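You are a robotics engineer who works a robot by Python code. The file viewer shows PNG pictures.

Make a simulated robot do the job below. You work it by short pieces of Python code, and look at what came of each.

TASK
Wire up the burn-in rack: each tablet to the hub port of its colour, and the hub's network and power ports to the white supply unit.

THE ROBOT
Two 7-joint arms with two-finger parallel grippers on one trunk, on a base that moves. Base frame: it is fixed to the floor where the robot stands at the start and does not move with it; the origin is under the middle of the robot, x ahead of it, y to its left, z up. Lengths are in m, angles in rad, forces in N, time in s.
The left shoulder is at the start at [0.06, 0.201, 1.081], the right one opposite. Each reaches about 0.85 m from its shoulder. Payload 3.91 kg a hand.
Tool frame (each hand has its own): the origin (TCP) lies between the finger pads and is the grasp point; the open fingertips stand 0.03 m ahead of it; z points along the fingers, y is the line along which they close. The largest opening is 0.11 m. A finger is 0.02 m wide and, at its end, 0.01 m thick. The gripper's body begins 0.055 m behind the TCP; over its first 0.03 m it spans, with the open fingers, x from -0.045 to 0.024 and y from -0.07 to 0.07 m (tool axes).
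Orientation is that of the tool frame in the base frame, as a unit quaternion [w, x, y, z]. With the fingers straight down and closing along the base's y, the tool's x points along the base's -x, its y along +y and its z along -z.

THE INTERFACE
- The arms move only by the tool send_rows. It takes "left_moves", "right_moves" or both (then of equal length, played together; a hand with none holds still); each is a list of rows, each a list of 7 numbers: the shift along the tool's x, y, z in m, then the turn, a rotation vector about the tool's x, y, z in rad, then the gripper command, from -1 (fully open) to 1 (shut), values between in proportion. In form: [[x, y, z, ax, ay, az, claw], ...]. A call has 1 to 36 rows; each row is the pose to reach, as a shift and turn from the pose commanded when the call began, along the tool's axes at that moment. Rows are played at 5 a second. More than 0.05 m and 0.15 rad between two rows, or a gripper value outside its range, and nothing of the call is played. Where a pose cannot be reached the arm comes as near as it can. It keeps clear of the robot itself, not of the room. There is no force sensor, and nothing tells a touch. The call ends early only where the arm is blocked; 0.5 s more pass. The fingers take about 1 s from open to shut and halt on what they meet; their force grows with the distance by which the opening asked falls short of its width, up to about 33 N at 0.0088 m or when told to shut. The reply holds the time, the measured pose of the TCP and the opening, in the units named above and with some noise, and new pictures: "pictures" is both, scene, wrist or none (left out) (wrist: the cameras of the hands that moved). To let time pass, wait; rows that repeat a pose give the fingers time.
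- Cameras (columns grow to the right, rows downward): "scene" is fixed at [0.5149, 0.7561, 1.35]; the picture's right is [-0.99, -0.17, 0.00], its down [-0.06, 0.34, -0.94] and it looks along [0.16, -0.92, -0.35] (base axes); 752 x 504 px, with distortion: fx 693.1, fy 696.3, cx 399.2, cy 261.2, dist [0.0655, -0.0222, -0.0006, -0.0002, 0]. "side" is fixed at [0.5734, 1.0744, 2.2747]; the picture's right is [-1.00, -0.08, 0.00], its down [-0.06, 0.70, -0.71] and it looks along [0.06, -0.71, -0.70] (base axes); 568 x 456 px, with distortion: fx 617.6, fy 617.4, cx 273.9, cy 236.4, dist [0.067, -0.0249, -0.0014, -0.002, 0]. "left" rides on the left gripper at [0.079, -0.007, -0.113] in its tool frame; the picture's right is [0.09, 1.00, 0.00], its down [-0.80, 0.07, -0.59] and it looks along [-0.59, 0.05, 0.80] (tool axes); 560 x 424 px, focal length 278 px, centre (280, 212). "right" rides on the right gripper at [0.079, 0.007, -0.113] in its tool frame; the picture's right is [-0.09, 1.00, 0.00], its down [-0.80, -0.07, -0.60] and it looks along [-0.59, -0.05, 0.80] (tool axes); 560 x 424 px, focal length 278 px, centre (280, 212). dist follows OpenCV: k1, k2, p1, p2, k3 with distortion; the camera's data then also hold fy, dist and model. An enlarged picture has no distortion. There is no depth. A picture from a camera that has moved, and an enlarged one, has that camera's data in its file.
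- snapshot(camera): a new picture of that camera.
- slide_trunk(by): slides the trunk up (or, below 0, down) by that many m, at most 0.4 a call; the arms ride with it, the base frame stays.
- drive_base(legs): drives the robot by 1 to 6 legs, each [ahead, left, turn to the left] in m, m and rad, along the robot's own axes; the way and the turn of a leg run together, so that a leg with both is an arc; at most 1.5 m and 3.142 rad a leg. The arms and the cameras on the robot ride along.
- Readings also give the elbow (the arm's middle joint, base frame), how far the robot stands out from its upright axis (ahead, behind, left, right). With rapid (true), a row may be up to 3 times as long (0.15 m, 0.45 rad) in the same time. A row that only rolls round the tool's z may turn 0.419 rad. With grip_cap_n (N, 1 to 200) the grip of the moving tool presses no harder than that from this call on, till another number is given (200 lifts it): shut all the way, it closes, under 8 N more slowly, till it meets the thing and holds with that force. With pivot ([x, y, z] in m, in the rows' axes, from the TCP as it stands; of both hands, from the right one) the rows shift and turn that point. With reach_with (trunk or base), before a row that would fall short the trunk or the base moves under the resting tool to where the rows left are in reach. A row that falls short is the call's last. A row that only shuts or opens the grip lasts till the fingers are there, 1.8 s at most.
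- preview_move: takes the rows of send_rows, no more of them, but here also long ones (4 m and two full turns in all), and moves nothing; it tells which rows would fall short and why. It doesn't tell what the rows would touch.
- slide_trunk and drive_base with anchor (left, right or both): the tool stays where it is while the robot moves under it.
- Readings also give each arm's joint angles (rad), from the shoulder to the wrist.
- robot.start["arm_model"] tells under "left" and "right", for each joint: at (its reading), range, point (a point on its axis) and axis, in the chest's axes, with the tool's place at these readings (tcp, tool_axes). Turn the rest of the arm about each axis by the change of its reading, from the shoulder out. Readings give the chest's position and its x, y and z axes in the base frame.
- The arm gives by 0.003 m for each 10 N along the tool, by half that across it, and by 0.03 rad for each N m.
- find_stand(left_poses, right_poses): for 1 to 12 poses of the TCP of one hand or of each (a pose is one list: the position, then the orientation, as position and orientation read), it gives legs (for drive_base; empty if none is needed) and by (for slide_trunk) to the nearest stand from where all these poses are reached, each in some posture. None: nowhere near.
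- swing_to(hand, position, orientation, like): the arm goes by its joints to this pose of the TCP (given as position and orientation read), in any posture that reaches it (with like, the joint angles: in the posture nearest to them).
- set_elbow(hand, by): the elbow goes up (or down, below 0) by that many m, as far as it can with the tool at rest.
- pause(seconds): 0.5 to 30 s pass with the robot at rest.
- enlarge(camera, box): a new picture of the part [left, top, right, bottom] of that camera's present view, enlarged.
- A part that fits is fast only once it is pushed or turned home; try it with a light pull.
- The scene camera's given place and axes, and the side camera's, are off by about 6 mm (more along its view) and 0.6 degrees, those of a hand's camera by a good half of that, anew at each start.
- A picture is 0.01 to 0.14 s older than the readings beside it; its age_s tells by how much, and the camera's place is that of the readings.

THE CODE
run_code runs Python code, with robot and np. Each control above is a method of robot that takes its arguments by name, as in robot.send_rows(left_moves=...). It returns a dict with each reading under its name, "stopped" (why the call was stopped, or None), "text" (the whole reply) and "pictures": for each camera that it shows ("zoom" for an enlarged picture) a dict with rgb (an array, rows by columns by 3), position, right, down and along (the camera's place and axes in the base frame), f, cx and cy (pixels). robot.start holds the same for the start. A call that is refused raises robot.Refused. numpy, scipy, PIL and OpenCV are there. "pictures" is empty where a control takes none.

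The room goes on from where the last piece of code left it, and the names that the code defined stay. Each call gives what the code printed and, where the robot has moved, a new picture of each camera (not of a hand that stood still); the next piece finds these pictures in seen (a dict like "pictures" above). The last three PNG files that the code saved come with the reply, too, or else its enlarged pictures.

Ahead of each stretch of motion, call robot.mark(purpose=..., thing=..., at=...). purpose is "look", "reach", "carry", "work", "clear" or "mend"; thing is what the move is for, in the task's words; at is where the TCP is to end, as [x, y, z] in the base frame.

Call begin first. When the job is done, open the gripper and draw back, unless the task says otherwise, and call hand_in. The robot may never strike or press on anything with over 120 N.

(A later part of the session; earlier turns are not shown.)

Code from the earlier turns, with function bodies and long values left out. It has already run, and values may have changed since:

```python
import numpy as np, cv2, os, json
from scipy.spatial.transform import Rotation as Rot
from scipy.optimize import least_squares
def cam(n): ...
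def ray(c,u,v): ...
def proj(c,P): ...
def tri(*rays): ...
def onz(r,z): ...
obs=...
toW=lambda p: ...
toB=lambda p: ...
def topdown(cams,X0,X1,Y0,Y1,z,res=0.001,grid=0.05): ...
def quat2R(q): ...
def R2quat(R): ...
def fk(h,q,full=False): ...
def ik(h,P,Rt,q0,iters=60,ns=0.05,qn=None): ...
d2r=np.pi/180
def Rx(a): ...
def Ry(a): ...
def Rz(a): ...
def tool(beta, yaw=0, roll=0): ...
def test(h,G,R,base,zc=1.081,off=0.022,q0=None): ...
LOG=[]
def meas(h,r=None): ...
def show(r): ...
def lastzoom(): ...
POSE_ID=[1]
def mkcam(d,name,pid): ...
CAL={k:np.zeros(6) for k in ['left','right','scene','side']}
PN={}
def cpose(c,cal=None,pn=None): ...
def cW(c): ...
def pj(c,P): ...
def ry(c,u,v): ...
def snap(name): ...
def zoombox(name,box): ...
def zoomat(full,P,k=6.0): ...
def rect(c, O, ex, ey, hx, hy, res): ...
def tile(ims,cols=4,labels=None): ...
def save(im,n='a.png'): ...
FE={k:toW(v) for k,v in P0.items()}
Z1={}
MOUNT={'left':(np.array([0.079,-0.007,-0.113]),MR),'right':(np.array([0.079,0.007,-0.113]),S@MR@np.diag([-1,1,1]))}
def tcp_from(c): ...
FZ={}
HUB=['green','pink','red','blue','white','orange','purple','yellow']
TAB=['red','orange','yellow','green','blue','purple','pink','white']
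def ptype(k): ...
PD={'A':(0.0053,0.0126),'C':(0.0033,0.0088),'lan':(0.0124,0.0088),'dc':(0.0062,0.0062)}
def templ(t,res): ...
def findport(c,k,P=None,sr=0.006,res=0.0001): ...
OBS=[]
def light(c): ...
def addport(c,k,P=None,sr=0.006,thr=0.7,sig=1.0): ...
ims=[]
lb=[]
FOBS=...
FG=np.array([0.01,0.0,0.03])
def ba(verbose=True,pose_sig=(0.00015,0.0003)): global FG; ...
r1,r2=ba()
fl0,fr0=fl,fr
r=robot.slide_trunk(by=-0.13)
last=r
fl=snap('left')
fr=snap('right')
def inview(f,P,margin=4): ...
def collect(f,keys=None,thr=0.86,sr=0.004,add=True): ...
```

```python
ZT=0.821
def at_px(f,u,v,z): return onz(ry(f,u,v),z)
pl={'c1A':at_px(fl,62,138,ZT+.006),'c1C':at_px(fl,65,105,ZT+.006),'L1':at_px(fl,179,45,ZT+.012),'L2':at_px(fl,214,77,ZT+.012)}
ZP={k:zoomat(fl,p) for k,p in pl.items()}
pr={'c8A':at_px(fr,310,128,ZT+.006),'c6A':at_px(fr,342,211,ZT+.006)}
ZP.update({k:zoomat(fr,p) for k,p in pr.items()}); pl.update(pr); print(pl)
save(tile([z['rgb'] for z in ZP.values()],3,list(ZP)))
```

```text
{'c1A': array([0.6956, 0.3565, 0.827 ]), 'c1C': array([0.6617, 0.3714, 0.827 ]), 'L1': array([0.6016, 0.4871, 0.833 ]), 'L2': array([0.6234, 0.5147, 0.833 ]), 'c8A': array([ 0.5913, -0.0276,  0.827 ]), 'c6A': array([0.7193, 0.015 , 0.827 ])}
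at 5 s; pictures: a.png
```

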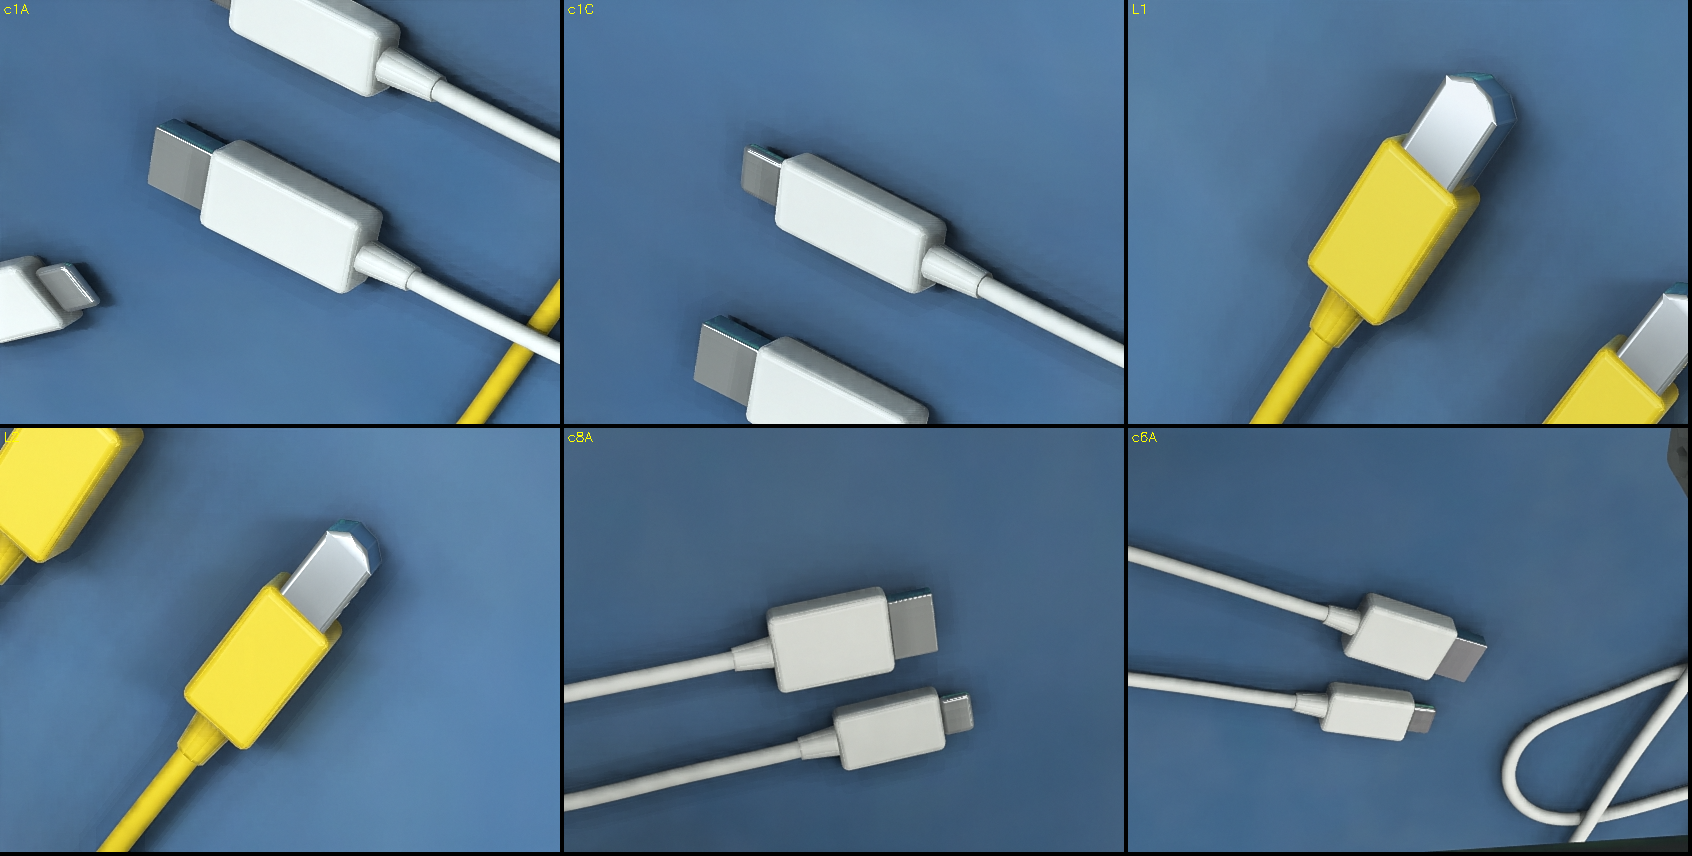

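```python
def dirv(yaw): return np.array([np.cos(yaw*d2r),np.sin(yaw*d2r),0.])
def gridim(im,res,step=0.005):
    im=np.ascontiguousarray(im.copy()); H,Wd=im.shape[:2]; s=step/res
    for i in range(-20,21):
        for j in range(-20,21):
            x=int(round(Wd//2+i*s)); y=int(round(H//2+j*s))
            if 0<=x<Wd and 0<=y<H: cv2.circle(im,(x,y),2 if i==j==0 else 1,(255,0,0),-1)
    return im
ims=[]
for k,yaw,zt in [('c1A',-120,.008),('c1C',-118,.0065),('L2',141,.016),('c8A',95,.008)]:
    a=dirv(yaw); O=pl[k].copy(); O[2]=ZT+zt
    ims.append(gridim(rect(ZP[k],O,a,np.cross(a,[0,0,1]),0.035,0.018,0.0001),0.0001))
save(tile(ims,2))
```

```text
at 5 s; pictures: a.png
```

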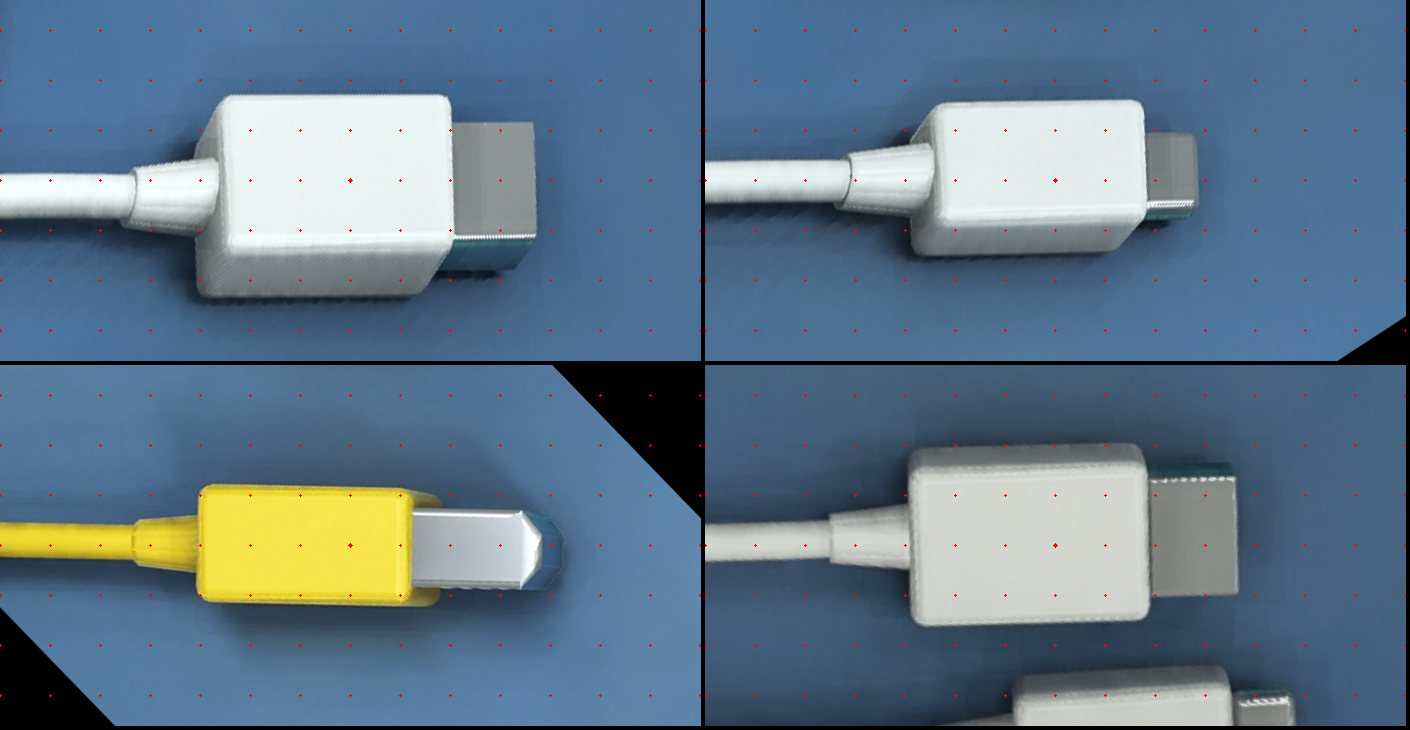

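```python
from scipy.interpolate import CubicHermiteSpline, PchipInterpolator
# hand state: fingertip centre x,y,z (W), beta, yaw, pitch, roll (deg), opening
def sR(s): return Rz(s[4]*d2r)@Ry(s[5]*d2r)@tool(s[3],0,s[6])
def spose(s):
    R=sR(s); return np.array(s[:3])-0.03*R[:,2],R
def S_(p,beta,yaw=0,roll=0,w=0.024,pitch=0): return np.array([*p,beta,yaw,pitch,roll,w],float)
def plugR(s): return Rz(s[4]*d2r)@Ry(s[5]*d2r)@Rx(s[6]*d2r)
CMD={};CMDP={}
for h,f in (('left',fl),('right',fr)):
    p,R=tcp_from(f); CMDP[h]=(p,R); e=Rot.from_matrix(R@tool(90).T).as_euler('ZYX',degrees=True)
    CMD[h]=S_(p+0.03*R[:,2],90,e[0],e[2],0.11,e[1]); print(h,CMD[h])
def curve(s0,wps,ts):
    Y=np.array([s0]+list(wps)); T=np.r_[0,ts]
    d=PchipInterpolator(T,Y,axis=0).derivative()(T); d[0]=0; d[-1]=0
    return CubicHermiteSpline(T,Y,d,axis=0)
def seglen(a,b,v=0.03,wv=0.105):
    pa,Ra=spose(a);pb,Rb=spose(b)
    return max(np.linalg.norm(pa-pb)/v,np.linalg.norm(Rot.from_matrix(Ra.T@Rb).as_rotvec())/wv,1.0)
def plan(left=None,right=None,rows=None,hold=0,start=None):
    # left/right: lists of states; or lists of (fraction,state)
    st0=start or CMD; H={h:w for h,w in (('left',left),('right',right)) if w is not None}; tt={}; tot={}
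    for h,w in H.items():
        if isinstance(w[0],tuple):
            fr_=np.array([a for a,b in w]); w=H[h]=[b for a,b in w]; L=np.array([seglen(a,b) for a,b in zip([st0[h]]+w[:-1],w)])
            tt[h]=fr_; tot[h]=np.max(L/np.diff(np.r_[0,fr_]))*0.8
        else:
            L=np.array([seglen(a,b) for a,b in zip([st0[h]]+w[:-1],w)]); L[0]+=0.7; L[-1]+=1.2; tt[h]=np.cumsum(L)/L.sum(); tot[h]=L.sum()*0.9
    n=int(np.ceil(max(tot.values()))) if rows is None else rows
    while True:
        out={};ok=True
        for h,w in H.items():
            cv=curve(st0[h],w,tt[h]); ss=cv(np.minimum(np.arange(n+1)/n,tt[h][-1])); ps=[spose(s) for s in ss]
            for (pa,Ra),(pb,Rb) in zip(ps[:-1],ps[1:]):
                if np.linalg.norm(pa-pb)>0.045 or np.linalg.norm(Rot.from_matrix(Ra.T@Rb).as_rotvec())>0.143: ok=False
            out[h]=np.r_[ss[1:],np.repeat(ss[-1:],hold,0)]
        if ok: return out
        n+=1
def torows(h,ss,base=None):
    p0,R0=base or CMDP[h]; rows=[]
    for s in ss:
        p,R=spose(s); rows.append([*map(float,R0.T@(p-p0)),*map(float,Rot.from_matrix(R0.T@R).as_rotvec()),float(np.clip(1-s[7]/0.055,-1,1))])
    return rows
def preview(pl):
    n=len(next(iter(pl.values()))); idx=np.unique(np.linspace(0,n-1,min(n,36)).round().astype(int))
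    return robot.preview_move(**{h+'_moves':torows(h,ss[idx]) for h,ss in pl.items()})
F={'left':fl,'right':fr}; RD=[]
def after(r,hands=('left','right')):
    global last
    last=r; POSE_ID[0]+=1; s='t=%.1f stopped=%s'%(r['time_s'],r['stopped'])
    for h in ('left','right'):
        F[h]=snap(h); p,R=tcp_from(F[h]); pc,Rc=CMDP[h]; pm,Rm=meas(h,r)
        RD.append((h,F[h]['pn'],F[h]['Rn'],pm,Rm,pc,Rc))
        if h in hands: s+='\n %s tip%s err%s rot%s w=%.4f q=%s'%(h,np.round(p+0.03*R[:,2],4),np.round((p+0.03*R[:,2]-pc-0.03*Rc[:,2])*1000,1),np.round(Rot.from_matrix(R@Rc.T).as_rotvec()*1000,1),r[h+'_grip_width'],np.round(r[h+'_joint angles'],2))
    print(s)
def run(pl,**kw):
    n=len(next(iter(pl.values())))
    for i in range(0,n,36):
        r=robot.send_rows(**{h+'_moves':torows(h,ss[i:i+36]) for h,ss in pl.items()},**kw); LOG.append(r['text'])
        for h,ss in pl.items(): CMD[h]=ss[i:i+36][-1].copy(); CMDP[h]=spose(CMD[h])
        if r['stopped']: print(r['text']); break
    after(r,list(pl)); return r
def mark(purpose,thing,s): robot.mark(purpose=purpose,thing=thing,at=[float(v) for v in toB(spose(s)[0])])
def attach(O,yaw,roll,beta,off,w,pitch=0):
    # state whose fingertip centre is at O + plugframe*off
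    s=S_([0,0,0],beta,yaw,roll,w,pitch); s[:3]=np.array(O)+plugR(s)@np.array(off); return s
O=pl['c1A']+dirv(-120)*0.0105; O[2]=ZT+0.004
gA=attach(O,-120,0,90,[0.003,0,-0.0025],0.026)
preA=gA.copy(); preA[2]+=0.045
HO=np.array([0.775,0.37,ZT+0.06])
hoA=attach(HO,0,-60,90,[0.003,0,-0.0025],0.016)
offB=np.array([-0.017,0,0])+0.008*tool(55)[:,2]; print(offB)
hoB=attach(HO,0,30,55,offB,0.024)
waitB=attach(HO+[-0.05,-0.13,0.04],0,15,55,offB,0.024)
p1=plan(left=[preA],right=[waitB]); print(len(p1['left'])); print(preview(p1)['text'])
p2=plan(left=[preA,gA,preA,hoA],right=[waitB,hoB]); print(len(p2['left'])); print(preview(p2)['text'])
```

```text
left [ 0.6478  0.5756  0.9588 90.      0.1807  0.1556  0.0486  0.11  ]
right [ 0.5495 -0.053   1.0137 90.      0.1182  0.0661 -0.0302  0.11  ]
[-0.0124  0.     -0.0066]
22
every row is in reach
51
every row is in reach
at 5 s; pictures: scene, side
```

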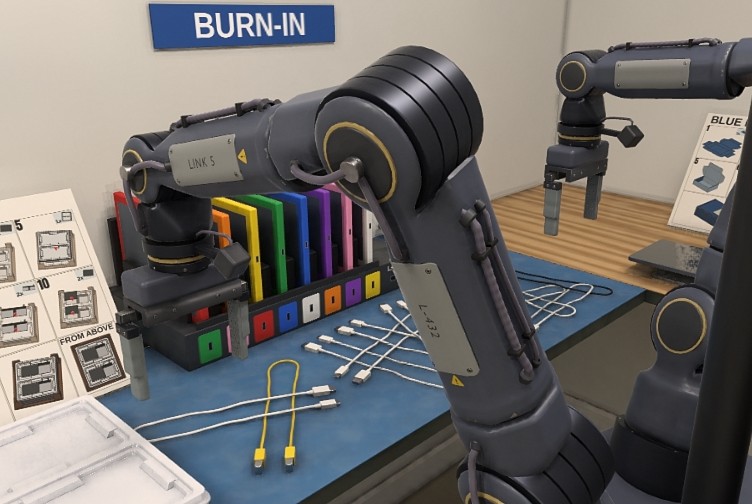

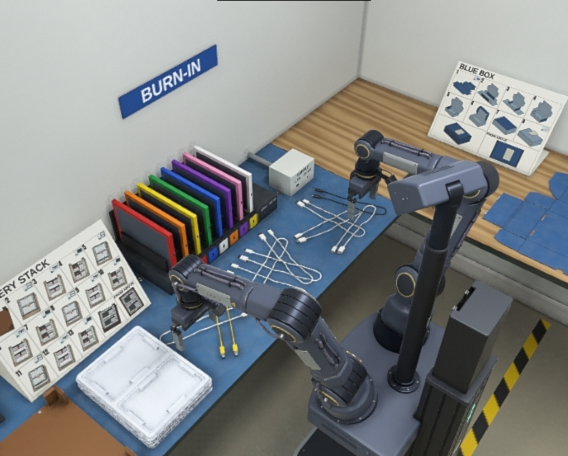

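```python
from scipy.spatial import cKDTree
def boxpts(x,y,z,st=0.006):
    g=[np.linspace(a,b,max(2,int((b-a)/st)+2)) for a,b in (x,y,z)]
    P=np.stack(np.meshgrid(*g,indexing='ij'),-1).reshape(-1,3)
    m=np.zeros(len(P),bool)
    for i,(a,b) in enumerate((x,y,z)): m|=np.isclose(P[:,i],a)|np.isclose(P[:,i],b)
    return P[m]
def cyl(r,z0,z1,st=0.008):
    a=np.linspace(0,2*np.pi,int(2*np.pi*r/st),endpoint=False); return np.array([[r*np.cos(t),r*np.sin(t),z] for t in a for z in np.arange(z0,z1+1e-6,st)])
BODY=np.r_[boxpts((-.024,.024),(-.062,.062),(-.112,-.055),.008),boxpts((-.047,-.024),(-.022,.022),(-.118,-.07),.008),cyl(.043,-.145,-.11),cyl(.05,-.25,-.15),
           boxpts((-.016,.016),(-.016,.016),(-.03,0.002),.008)@Ry(-0.634).T+[0.079,0,-0.113],boxpts((.03,.085),(-.008,.008),(-.135,-.12),.008)]
def fingers(w):
    return np.concatenate([boxpts((-.01,.01),sorted((s*w/2,s*(w/2+t))),z,.003) for s in(-1,1) for t,z in((.01,(0.008,.03)),(.018,(-.055,0.008)))])
def cloud(s,part='all'):
    p,R=spose(s); P={'all':np.r_[BODY,fingers(s[7])],'body':BODY,'fingers':fingers(s[7])}[part]; return P@R.T+p
def envboxes():
    xf=FE['h_green'][0]; xt=FE['t_red'][0]
    return {'hub':([xf,-0.066,0],[1.2,0.455,ZT+0.07]),'tabs':([xt,0.055,0],[1.2,0.425,ZT+0.225]),'supply':([xf,-0.285,0],[1.0,-0.14,ZT+0.088]),'tray':([0.56,0.59,0],[0.885,0.84,ZT+0.045]),'board':([0.905,0.51,0],[1.2,1.0,1.15]),'table':([0.53,-2,ZT-0.04],[2,2,ZT])}
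def boxd(P,lo,hi):
    q=np.maximum(np.array(lo)-P,P-np.array(hi)); return (np.linalg.norm(np.maximum(q,0),axis=1)+np.minimum(q.max(1),0)).min()
def check(pl):
    n=len(next(iter(pl.values()))); res={}
    def upd(k,d,i):
        if d<res.get(k,(9,0))[0]: res[k]=(d,i)
    for i in range(n):
        s={h:(pl[h][i] if h in pl else CMD[h]) for h in('left','right')}
        C={(h,pt):cloud(s[h],pt) for h in s for pt in('body','fingers')}
        for h in pl:
            for pt in('body','fingers'):
                for k,(lo,hi) in envboxes().items(): upd(h[0]+pt[0]+'-'+k,boxd(C[h,pt],lo,hi),i)
        for a in('body','fingers'):
            T=cKDTree(C['left',a])
            for b in('body','fingers'): upd('l%s-r%s'%(a[0],b[0]),T.query(C['right',b],distance_upper_bound=0.06)[0].min(),i)
    print('rows',n,'clear:',{k:(round(float(v[0])*1000,1),v[1]) for k,v in res.items() if v[0]<0.035})
waitB=attach([0.715,0.17,ZT+0.10],0,10,55,offB,0.024)
p1=plan(left=[preA],right=[waitB]); check(p1)
check(plan(left=[hoA],right=[hoB],start={'left':hoA,'right':hoB}))
mark('reach','USB plug of the cable for the green hub port',preA)
r=run(p1)
```

```text
rows 22 clear: {}
rows 3 clear: {'lb-rb': (32.6, 0), 'lf-rf': (2.8, 0)}
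t=10.1 stopped=None
 left tip[0.6864 0.3452 0.8686] err[-2.4  0.4  1.1] rot[-2.8  4.1 -0.5] w=0.0262 q=[-0.12  0.57  0.33  1.64 -0.54  1.16 -1.41]
 right tip[0.7015 0.1713 0.9132] err[-1.1  0.2 -1.4] rot[0.7 7.5 4.3] w=0.0245 q=[-0.09  0.28  0.41  2.07 -1.09  0.57  1.28]
at 10 s; pictures: scene, right, left, side
```

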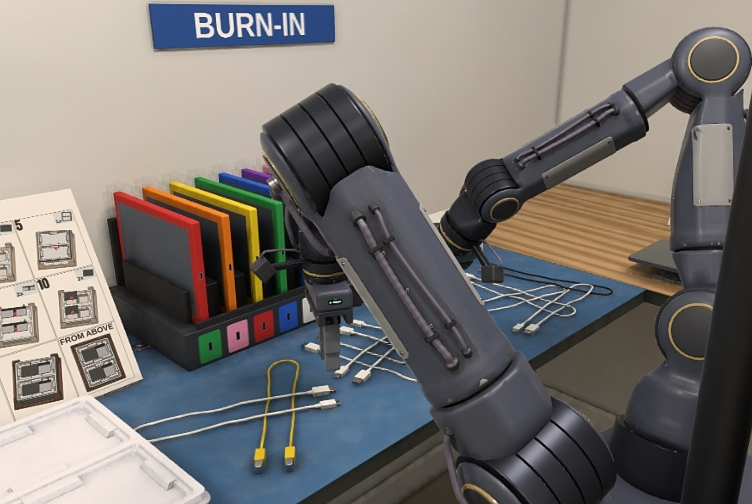

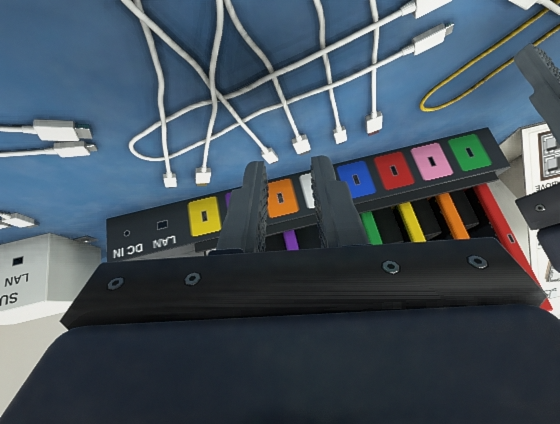

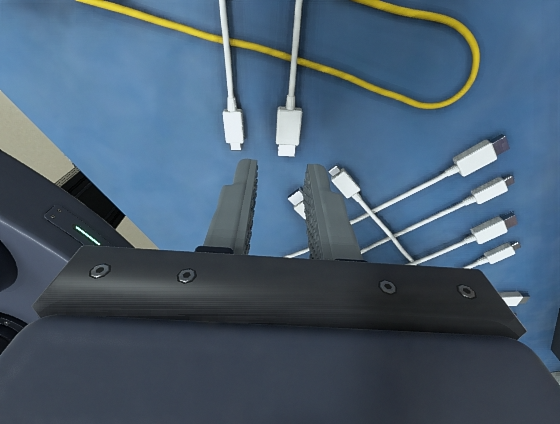

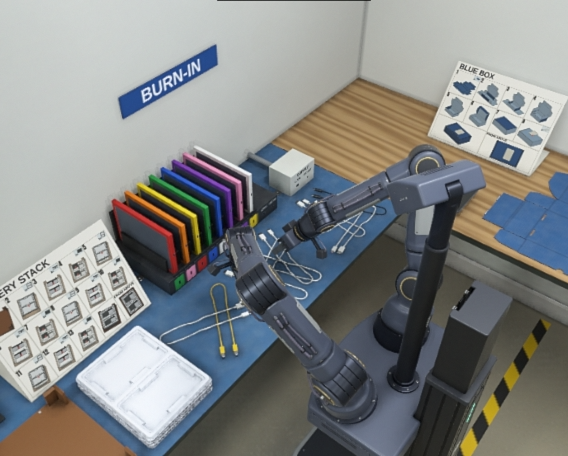

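```python
from scipy.ndimage import map_coordinates, gaussian_filter
from scipy.spatial import ConvexHull
DIM={'A':dict(L=.024,W=.016,T=.008,r=.0012,l=.009,w=.012,t=.0045),'C':dict(L=.022,W=.012,T=.0065,r=.0012,l=.0062,w=.0083,t=.0025),
     'lan':dict(L=.022,W=.012,T=.016,r=.0012,l=.0135,w=.008,t=.0117)}
SPH=np.array([[np.cos(a)*np.cos(b),np.sin(a)*np.cos(b),np.sin(b)] for a in np.arange(0,6.28,0.3927) for b in np.arange(-1.5708,1.58,0.3927)])
def corners(x,y,z): return np.array([[a,b,c] for a in x for b in y for c in z])
def plugparts(D):
    r=D['r']; inner=corners((-D['L']+r,-r),(-D['W']/2+r,D['W']/2-r),(-D['T']/2+r,D['T']/2-r))
    sg=np.sign(inner-[-D['L']/2,0,0]); body=np.concatenate([c+r*SPH[(SPH*s>=-1e-6).all(1)] for c,s in zip(inner,sg)])
    tip=corners((0,D['l']),(-D['w']/2,D['w']/2),(-D['t']/2,D['t']/2)); rel=corners((-D['L']-.02,-D['L']),(-.0035,.0035),(-.0035,.0035))
    return body,tip,rel
def hullpts(c,Pw,step=6):
    uv=pj(c,Pw); hv=ConvexHull(uv).vertices; out=[]
    for a,b in zip(hv,np.roll(hv,-1)):
        d=uv[b]-uv[a]; L=np.linalg.norm(d)
        if L<2*step: continue
        n=np.array([d[1],-d[0]])/L
        for t in np.arange(step*.7,L-step*.5,step)/L: out.append((a,b,t,n))
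    return uv,hv,out
def inpoly(uv,hv,p,m): return cv2.pointPolygonTest(uv[hv].astype(np.float32),(float(p[0]),float(p[1])),True)>-m
def chan(c,mode):
    key='_'+mode
    if key not in c:
        im=c['rgb'].astype(np.float32)
        g={'blue':lambda:1-np.clip((im[...,2]-im[...,0])/(im[...,2]+im[...,0]+20),-0.05,0.32)/0.32,'red':lambda:im[...,0]/140.}[mode]()
        c[key]=gaussian_filter(g,0.8)
    return c[key]
def edges(c,D,O,R,rng,mode='blue',occ=(),usetip=False):
    body,tip,rel=plugparts(D); W_=lambda P:P@R.T+O
    ub,hb,sb=hullpts(c,W_(body)); ut,ht,stp=hullpts(c,W_(tip)); ur,hr,_=hullpts(c,W_(rel))
    oc=[]
    for P in occ:
        u=pj(c,P); oc.append((u,ConvexHull(u).vertices))
    g=chan(c,mode); out=[]; ss=np.arange(-rng,rng+.01,.5)
    for P,uv,smp,ex in [(body,ub,sb,[(ut,ht),(ur,hr)])]+([(tip,ut,stp,[(ub,hb)])] if usetip else []):
        for a,b,t,n in smp:
            p=uv[a]*(1-t)+uv[b]*t
            if any(inpoly(u,h,p,4) for u,h in ex+oc): continue
            q=p+ss[:,None]*n
            if q.min()<1 or q[:,0].max()>g.shape[1]-2 or q[:,1].max()>g.shape[0]-2: continue
            v=map_coordinates(g,[q[:,1]-.5,q[:,0]-.5],order=1); d=-(v[4:]-v[:-4]); i=d.argmax()
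            if d[i]<0.18 or i<1 or i>=len(d)-1: continue
            lo,hi=max(0,i-3),min(len(d),i+4); wv=np.maximum(d[lo:hi]-d[i]*.5,0); s=(ss[2:-2][lo:hi]*wv).sum()/wv.sum()
            out.append((P[a]*(1-t)+P[b]*t,p+s*n,n))
    return out
def fitplug(cs,kind,O,R,free=(0,1,5),mode='blue',occ=(),rngs=(0.004,0.002,0.001,0.0005),D=None,usetip=False,prior=None):
    D=D or DIM[kind]; O=np.array(O,float); free=list(free); O0,R0=O.copy(),R.copy()
    for rg in rngs:
        E=[]
        for c in cs:
            sc_=c['f']/np.linalg.norm(O-c['pn']); e=edges(c,D,O,R,max(3,rg*sc_),mode,occ,usetip)
            if len(e)>2: E.append((cW(c),*map(np.array,zip(*e))))
        if not E: return O,R,(0,9)
        def pose(x):
            y=np.zeros(6); y[free]=x; return O+R@y[:3],R@Rot.from_rotvec(y[3:]).as_matrix()
        def res(x):
            o,r=pose(x); out=[((proj(c,P@r.T+o)-q)*n).sum(1) for c,P,q,n in E]
            if prior is not None: out.append(np.r_[R0.T@(o-O0),Rot.from_matrix(R0.T@r).as_rotvec()]/prior*3)
            return np.concatenate(out)
        s=least_squares(res,np.zeros(len(free)),x_scale=.001,loss='soft_l1' if rg>.0015 else 'cauchy',f_scale=1.0); O,R=pose(s.x)
    return O,R,(len(s.fun),round(float(np.median(abs(s.fun))),2))
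def drawplug(c,kind,O,R,crop=0.03):
    im=np.ascontiguousarray(c['rgb'].copy())
    for P in plugparts(DIM[kind])[:2]:
        uv=pj(c,P@R.T+O)-.5; cv2.polylines(im,[np.round(uv[ConvexHull(uv).vertices]*16).astype(np.int32)],True,(255,0,0),1,cv2.LINE_AA,4)
    if crop:
        u,v=pj(c,O-R[:,0]*.008); k=int(crop*c['f']/np.linalg.norm(O-c['pn'])); u=int(u);v=int(v); im=im[max(0,v-k):v+k,max(0,u-k):u+k]
    return im
yawof=lambda R: float(np.degrees(np.arctan2(R[1,0],R[0,0])))
def light(c): return {k:v for k,v in c.items() if k!='rgb' and k[0]!='_'}
print(collect(F['right']))
f=F['left']; OA=pl['c1A']+dirv(-120)*0.0105; OA[2]=ZT+.004; OC=pl['c1C']+dirv(-118)*0.009; OC[2]=ZT+.00325
z1=zoomat(f,OA-dirv(-120)*.008); z2=zoomat(f,OC-dirv(-118)*.008)
ims=[]
for c,k,O,y in [(ZP['c1A'],'A',OA,-120),(z1,'A',OA,-120),(ZP['c1C'],'C',OC,-118),(z2,'C',OC,-118)]:
    o,R,q=fitplug([c],k,O,Rz(y*d2r)); print(k,o,yawof(R),q); ims.append(drawplug(c,k,o,R))
for h in('left','right'):
    p,R=tcp_from(F[h]); FZ[h,0,1]=zoomat(F[h],p+R@[0,0,0.022]); ims.append(FZ[h,0,1]['rgb'])
save(tile(ims,3))
```

```text
[('h_green', 0.91, (0.24, 1.67)), ('h_pink', 0.9, (0.46, 1.56)), ('h_red', 0.91, (0.55, 1.44)), ('h_lan', 0.9, (-0.35, 0.74)), ('h_dc', 0.96, (-0.67, 0.64)), ('t_red', 0.86, (0.54, 1.22))]
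A [0.6915 0.3459 0.825 ] -119.13541250074441 (52, 0.69)
A [0.6911 0.3452 0.825 ] -118.53503895564404 (75, 0.49)
C [0.6593 0.3622 0.8242] -116.67242788242861 (26, 0.07)
C [0.6583 0.3608 0.8242] -115.20156152543694 (32, 0.11)
at 10 s; pictures: a.png
```

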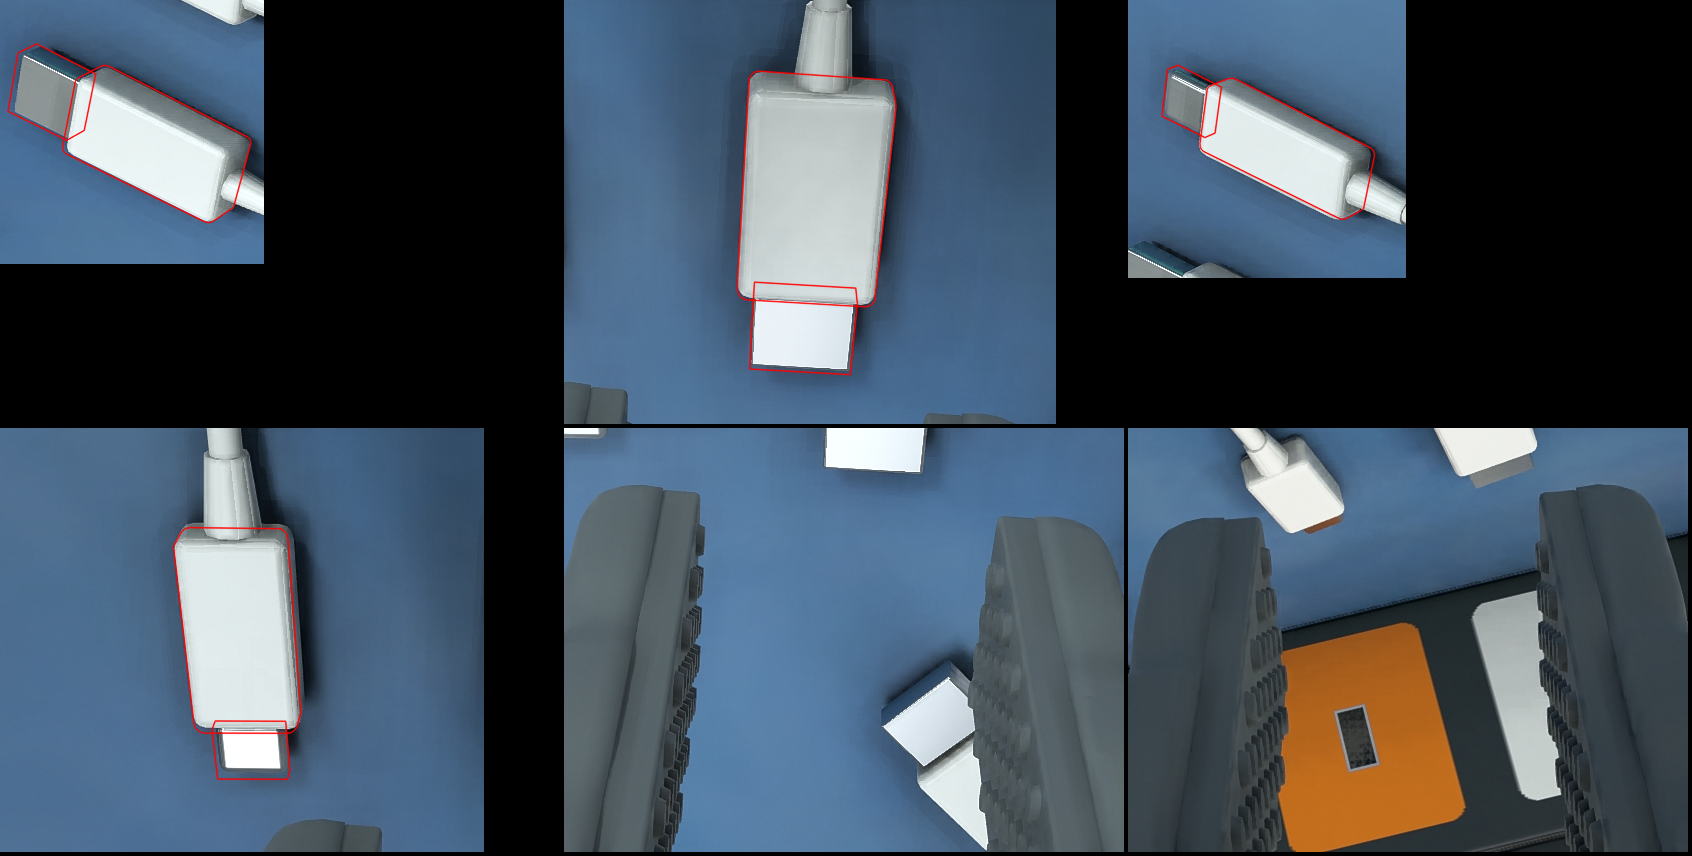

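```python
for h,w,pts in [('left',0.0262,[(136.5,64.5),(432.5,88)]),('right',0.0245,[(134.5,89),(410.5,64)])]:
    for s,uv in zip((-1,1),pts): FOBS.append((light(FZ[h,0,1]),s,w,1,np.array(uv)))
print(collect(F['right'],['h_blue','h_orange','h_yellow','s_lan','s_dc','t_orange'],0.72))
PV={}  # plug name -> list of views
PP={'c1A':('A',OA,Rz(-119*d2r)),'c1C':('C',OC,Rz(-116*d2r))}
PV['c1A']=[ZP['c1A'],z1]; PV['c1C']=[ZP['c1C'],z2]
fL,fR=F['left'],F['right']
def seed(f,kind,pa,pb):
    z=ZT+DIM[kind]['T']/2; a=at_px(f,*pa,z); b=at_px(f,*pb,z); d=(b-a)/np.linalg.norm(b-a)
    return kind,a+d*DIM[kind]['L']/2,Rz(np.arctan2(d[1],d[0]))
PP['c2A']=seed(fL,'A',(474,157),(500,144)); PP['c2C']=seed(fL,'C',(489,189),(507,181)); PP['c3A']=seed(fL,'A',(489,231),(510,221)); PP['c3C']=seed(fL,'C',(499,255),(516,246))
PP['c5C']=seed(fL,'C',(345,185),(334,171)); PP['c6A']=seed(fR,'A',(55,130),(85,133)); PP['c4A']=seed(fR,'A',(203,174),(201,186)); PP['c4C']=seed(fR,'C',(170,179),(170,188))
ctr=lambda k:PP[k][1]-PP[k][2][:,0]*DIM[PP[k][0]]['L']/2
for k in ['c2A','c2C','c3A','c3C','c5C']: PV[k]=[zoomat(fL,ctr(k)),zoomat(fR,ctr(k))]
PV['c6A']=[ZP['c6A'],zoomat(fR,ctr('c6A'))]
for k in ['c4A','c4C']: PV[k]=[zoomat(fR,ctr(k))]
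sc4=mkcam(cam(4),'scene',0); sd9=mkcam(cam(9),'side',0); sd10=mkcam(cam(10),'side',0); sd8=mkcam(cam(8),'side',0); sc5=mkcam(cam(5),'scene',0)
for k in PV: PV[k]+= [sc5,sd8] if k=='c6A' else [sc4,sd10 if k[1]=='1' else sd9]
def plugobs(draw=False):
    global OBS
    OBS=[o for o in OBS if o[1] not in PV]; ims=[]
    for k,cs in PV.items():
        kind,O,R=PP[k]; O=O.copy(); O[2]=ZT+DIM[kind]['T']/2; got=[]
        for c in cs:
            o,r,q=fitplug([c],kind,O,R); m=o-r[:,0]*DIM[kind]['L']/2
            if q[0]>=6 and np.linalg.norm(o-O)<0.006: OBS.append((light(c),k,pj(c,m),1.5)); got.append((o,r))
            if draw: ims.append(cv2.resize(drawplug(c,kind,o,r,0.024),(150,150)))
        PP[k]=(kind,*got[0]); FE.setdefault(k,ctr(k))
    if draw: save(tile(ims,10))
ba(False,(0.0005,0.001)); plugobs(True); r1,r2=ba(True,(0.0005,0.001))
print({k:round(FE[k][2]-DIM[PP[k][0]]['T']/2,4) for k in PV}); print({k:np.round(v*1000,2) for k,v in PN.items()})
```

```text
[('h_blue', 0.84, (0.67, 1.66)), ('h_orange', 0.72, (0.56, 1.14)), ('s_lan', 0.85, (-2.53, 1.32))]
Traceback (most recent call last):
  File "code24", line 31, in <module>
    ba(False,(0.0005,0.001)); plugobs(True); r1,r2=ba(True,(0.0005,0.001))
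                              ~~~~~~~^^^^^^
  File "code24", line 28, in plugobs
    if draw: ims.append(cv2.resize(drawplug(c,kind,o,r,0.024),(150,150)))
                        ~~~~~~~~~~^^^^^^^^^^^^^^^^^^^^^^^^^^^^^^^^^^^^^^
cv2.error: OpenCV(4.12.0) /io/opencv/modules/imgproc/src/resize.cpp:4208: error: (-215:Assertion failed) !ssize.empty() in function 'resize'
at 10 s; pictures: 122_zoom.png, 123_zoom.png, 124_zoom.png
```

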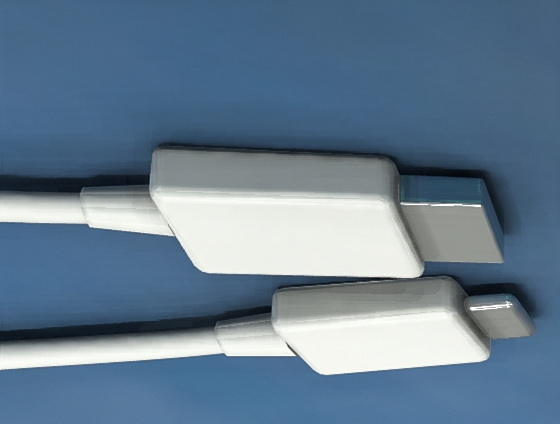

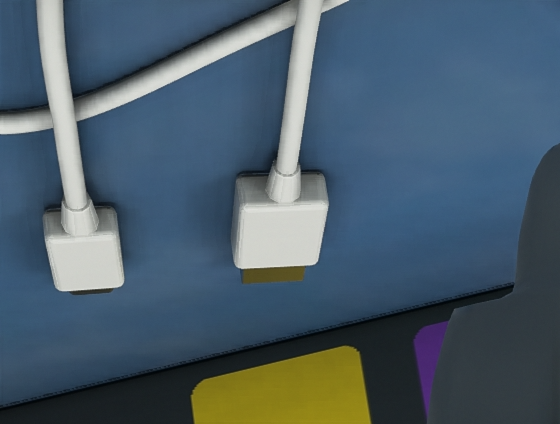

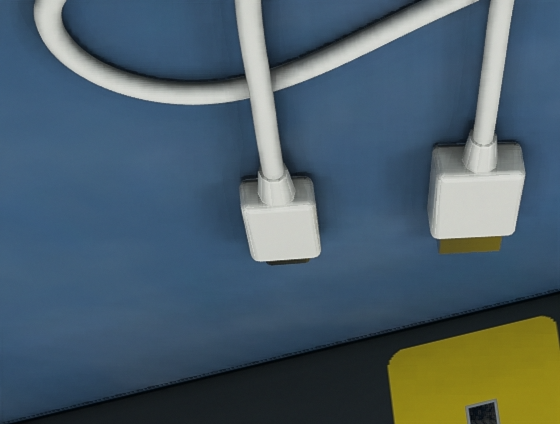

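```python
def rs(im,n=150): return cv2.resize(im,(n,n)) if im.size else np.zeros((n,n,3),np.uint8)
def plugobs(draw=False):
    global OBS
    OBS=[o for o in OBS if o[1] not in PV]; ims=[];lb=[]
    for k,cs in PV.items():
        kind,O,R=PP[k]; O=O.copy(); O[2]=ZT+DIM[kind]['T']/2; got=[]
        for c in cs:
            o,r,q=fitplug([c],kind,O,R); m=o-r[:,0]*DIM[kind]['L']/2
            ok=q[0]>=6 and np.linalg.norm(o-O)<0.006
            if ok: OBS.append((light(c),k,pj(c,m),2.0)); got.append((o,r))
            if draw: ims.append(rs(drawplug(c,kind,o,r,0.024))); lb.append('%s %s %d'%(k,c['name'][:2],ok*q[0]))
        if got: PP[k]=(kind,*got[0])
        FE.setdefault(k,ctr(k))
    if draw: save(tile(ims,10,lb))
plugobs(True); r1,r2=ba(True,(0.0005,0.001))
print({k:round(float(FE[k][2]-DIM[PP[k][0]]['T']/2),4) for k in PV}); print({k:np.round(v*1000,2) for k,v in PN.items()})
print([(o[0]['name'],o[1],np.round(e,1)) for o,e in zip(OBS,r1) if abs(e).max()>2])
```

```text
left [ 0.09 -1.04  3.04  1.69 -4.94  2.22] sd [0.26 0.53 0.52 2.6  1.46 1.19] rms 0.31
right [-3.8   0.97  2.39  3.25 -8.37  2.87] sd [0.21 0.47 0.51 2.14 1.21 0.91] rms 0.55
scene [-2.39 -0.44  6.7   0.07 -1.32 -3.58] sd [3.07 3.87 1.95 2.85 2.22 2.99] rms 0.33
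side [ 1.45  0.6   1.59  3.94 -5.12  0.44] sd [5.47 4.93 3.54 2.37 2.62 2.32] rms 0.16
FG [ 9.8323  0.6889 29.6988] finger rms 0.52 pose noise [0.21 0.35 0.18 0.32 0.45 0.44]
h_green [0.8873 0.4149 0.8497] sd [0.76 0.54 0.82]
h_yellow [0.8861 0.0657 0.8497] sd [0.74 0.53 0.82]
h_lan [0.886  0.0107 0.8475] sd [0.77 0.53 0.84]
h_dc [ 0.8858 -0.0361  0.8476] sd [0.8  0.57 0.84]
s_lan [ 0.8868 -0.1801  0.8483] sd [0.91 0.77 0.88]
s_dc [ 0.8865 -0.24    0.8483] sd [0.99 0.83 0.9 ]
t_red [0.8935 0.4146 0.9645] sd [0.79 0.62 0.81]
t_white [0.8922 0.0654 0.9645] sd [0.92 0.79 0.81]
{'c1A': 0.8211, 'c1C': 0.8215, 'c2A': 0.8202, 'c2C': 0.8203, 'c3A': 0.8208, 'c3C': 0.8197, 'c5C': 0.8209, 'c6A': 0.8195, 'c4A': 0.8166, 'c4C': 0.821}
{('left', 1): array([ 0.12,  0.14,  0.03,  0.26, -0.22,  0.15]), ('right', 1): array([ 0.31,  0.09,  0.11, -0.21, -0.73, -0.85]), ('right', 2): array([-0.17,  0.14, -0.04,  0.11,  0.27,  0.53]), ('right', 3): array([-0.11, -0.47, -0.37, -0.27,  0.61,  0.1 ]), ('left', 2): array([-0.3 , -0.44,  0.21, -0.63,  0.26, -0.33]), ('left', 3): array([ 0.13,  0.53,  0.05,  0.11, -0.36, -0.17])}
[]
at 10 s; pictures: a.png
```

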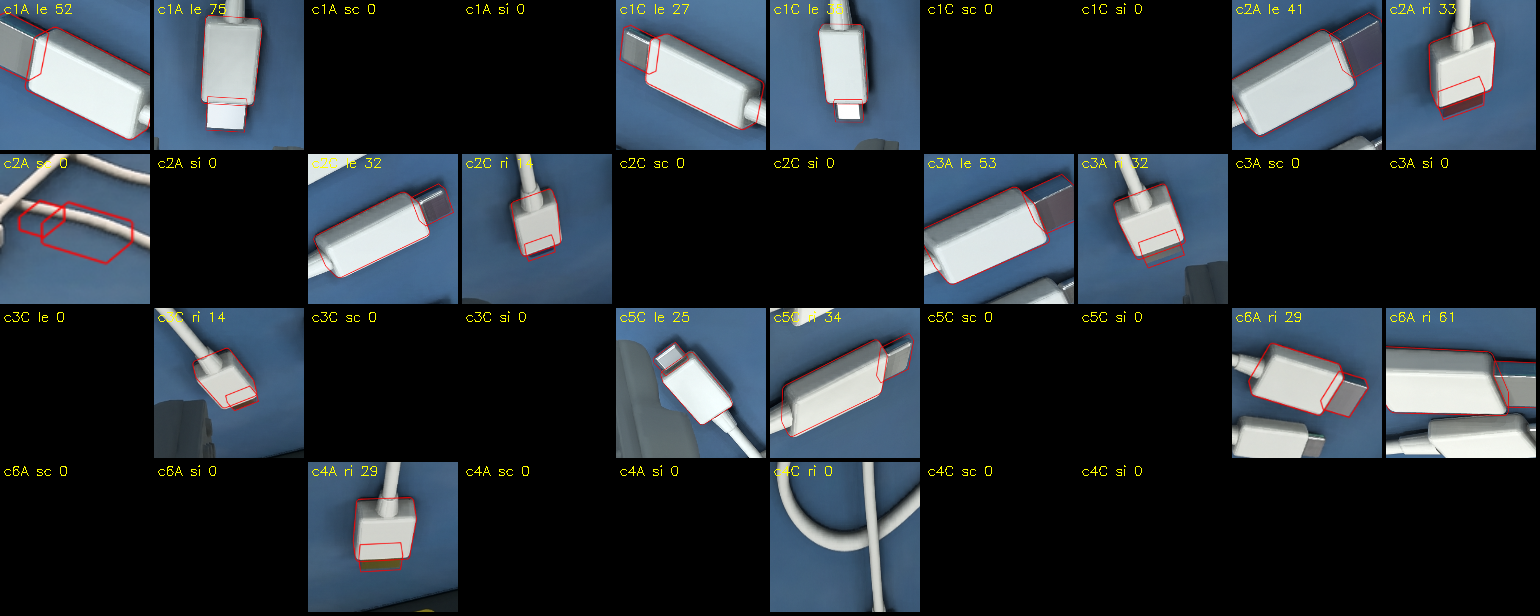

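```python
ZT=0.8205
def hullpts(c,Pw,step=4):
    uv=pj(c,Pw); hv=ConvexHull(uv).vertices; out=[]; acc=0
    for a,b in zip(hv,np.roll(hv,-1)):
        d=uv[b]-uv[a]; L=np.linalg.norm(d)
        if L<1e-6: continue
        n=np.array([d[1],-d[0]])/L
        while acc<L: out.append((a,b,acc/L,n)); acc+=step
        acc-=L
    return uv,hv,out
def inpoly(uv,hv,p,m): return cv2.pointPolygonTest(uv[hv].astype(np.float32),(float(p[0]),float(p[1])),True)>-m*0.5
def plugparts(D):
    r=D['r']; inner=corners((-D['L']+r,-r),(-D['W']/2+r,D['W']/2-r),(-D['T']/2+r,D['T']/2-r))
    sg=np.sign(inner-[-D['L']/2,0,0]); body=np.concatenate([c+r*SPH[(SPH*s>=-1e-3).all(1)] for c,s in zip(inner,sg)])
    tip=corners((0,D['l']),(-D['w']/2,D['w']/2),(-D['t']/2,D['t']/2)); rel=corners((-D['L']-.012,-D['L']),(-.0029,.0029),(-.0029,.0029))
    return body,tip,rel
PRI=np.array([.006,.006,.006,.2,.2,.2])
def fitdims(kind):
    D=DIM[kind]; E=[]
    for k,cs in PV.items():
        if PP[k][0]!=kind or k in('c3C','c4C','c6A'): continue
        for c in cs:
            if c['name'] in('scene','side'): continue
            O=PP[k][1].copy(); O[2]=ZT+D['T']/2; o,R,q=fitplug([c],kind,O,PP[k][2],prior=PRI)
            e=edges(c,D,o,R,5); E.append((cW(c),o,R,*map(np.array,zip(*e))))
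    def res(x):
        out=[]
        for i,(c,o,R,P,q,n) in enumerate(E):
            y=x[3+3*i:6+3*i]; Pn=P+np.sign(P-[-D['L']/2,0,0])*x[:3]/2+[y[0],y[1],x[2]/2]
            out.append(((proj(c,Pn@(R@Rz(y[2])).T+o)-q)*n).sum(1))
        return np.concatenate(out)
    s=least_squares(res,np.zeros(3+3*len(E)),x_scale=.001,loss='soft_l1'); print(kind,s.x[:3]*1000,np.median(abs(s.fun)))
    for k,v in zip('LWT',s.x[:3]): D[k]+=v
for it in range(2): fitdims('A'); fitdims('C')
print(DIM)
o,R,q=fitplug([z1],'A',np.r_[PP['c1A'][1][:2],ZT+DIM['A']['T']/2],PP['c1A'][2],prior=PRI); print(o,yawof(R),q)
# hub bottom edge height seen by the right camera
c=zoomat(F['right'],FE['h_red']-[0,0,0.02]); im=rect(c,np.r_[FE['h_red'][:2],0.835],[0,-1,0],[0,0,-1],0.025,0.025,0.0001)
save(tile([gridim(im,0.0001),drawplug(z1,'A',o,R)],2))
```

```text
A [-0.2726 -0.0156 -0.4098] 0.20563607538816026
C [-0.3538  0.4567  0.1164] 0.17117431460998206
A [-0.027   0.015  -0.0237] 0.2060728895270484
C [0.0116 0.0247 0.0146] 0.18339819812830666
{'A': {'L': np.float64(0.023700370886848895), 'W': np.float64(0.015999351777662516), 'T': np.float64(0.007566509362291196), 'r': 0.0012, 'l': 0.009, 'w': 0.012, 't': 0.0045}, 'C': {'L': np.float64(0.02165782568188996), 'W': np.float64(0.012481445511360927), 'T': np.float64(0.0066309944309367146), 'r': 0.0012, 'l': 0.0062, 'w': 0.0083, 't': 0.0025}, 'lan': {'L': 0.022, 'W': 0.012, 'T': 0.016, 'r': 0.0012, 'l': 0.0135, 'w': 0.008, 't': 0.0117}}
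[0.6912 0.3456 0.8243] -118.85974519466768 (143, 0.23)
at 10 s; pictures: a.png
```

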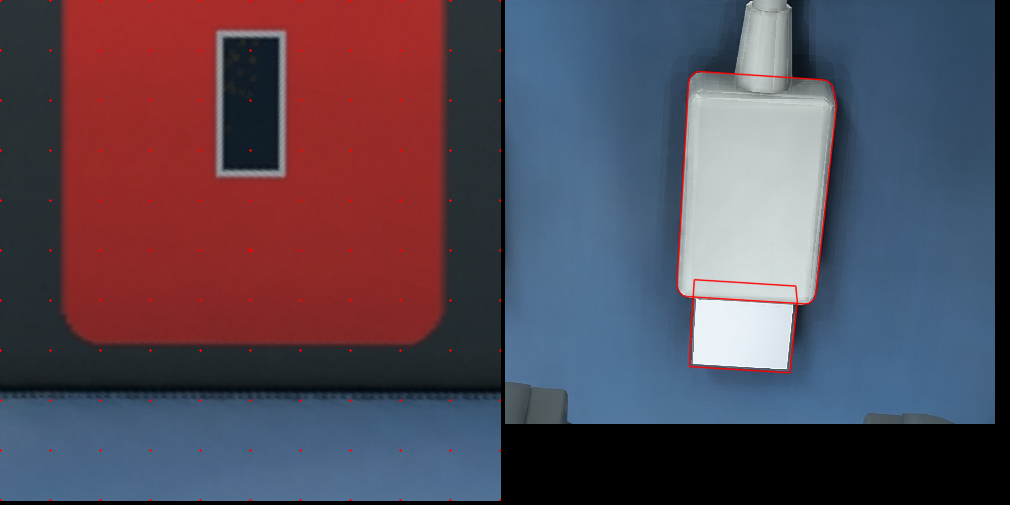

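```python
PD.update({'A':(0.0056,0.0132),'C':(0.0036,0.0094),'lan':(0.0129,0.0092),'dc':(0.0066,0.0066)})
def tcp_true(f):
    n=PN.get((f['name'],f['pid']))
    if n is None: return tcp_from(f)
    return tcp_from(dict(name=f['name'],pn=f['pn']+n[:3],Rn=Rot.from_rotvec(n[3:]).as_matrix()@f['Rn']))
def sync(*hs):
    for h in hs or ('left','right'):
        p,R=tcp_true(F[h]); CMDP[h]=(p,R); CMD[h]=CMD[h].copy(); CMD[h][:3]=p+0.03*R[:,2]
def then(pl,n=1,**w):
    for h in pl:
        s=pl[h][-1].copy()
        if h in w: s[7]=w[h]
        pl[h]=np.r_[pl[h],[s]*n]
    return pl
def join(*pls): return {h:np.concatenate([p[h] for p in pls]) for h in pls[0]}
def ends(pl): return {h:(pl[h][-1] if h in pl else CMD[h]) for h in CMD}
def mod(s,d=(0,0,0),**k):
    s=s.copy(); s[:3]+=d
    for a,v in k.items(): s[{'beta':3,'yaw':4,'pitch':5,'roll':6,'w':7}[a]]=v
    return s
sync()
offA=np.array([0.003,0,-0.0023])
gA=attach(o,yawof(R),0,90,offA,0.025); print(gA)
p=then(plan(left=[mod(gA,[0,0,0.012]),gA],hold=1),left=0.0); check(p)
mark('reach','USB plug of the cable for the green hub port',gA)
r=run(p,grip_cap_n=10)
f=F['left']; z=zoomat(f,o-R[:,0]*0.006,4.5); save(drawplug(z,'A',o,R,0))
```

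```text
[   0.6898    0.3429    0.822    90.     -118.8597    0.        0.        0.025 ]
rows 6 clear: {'lf-table': (1.5, 3)}
t=12.4 stopped=None
 left tip[0.6915 0.3418 0.8211] err[ 1.7 -1.1 -0.9] rot[ 2.5 -5.8  1.4] w=0.0156 q=[-0.12  0.65  0.29  1.69 -0.6   1.04 -1.35]
at 12 s; pictures: scene, left, side, a.png
```

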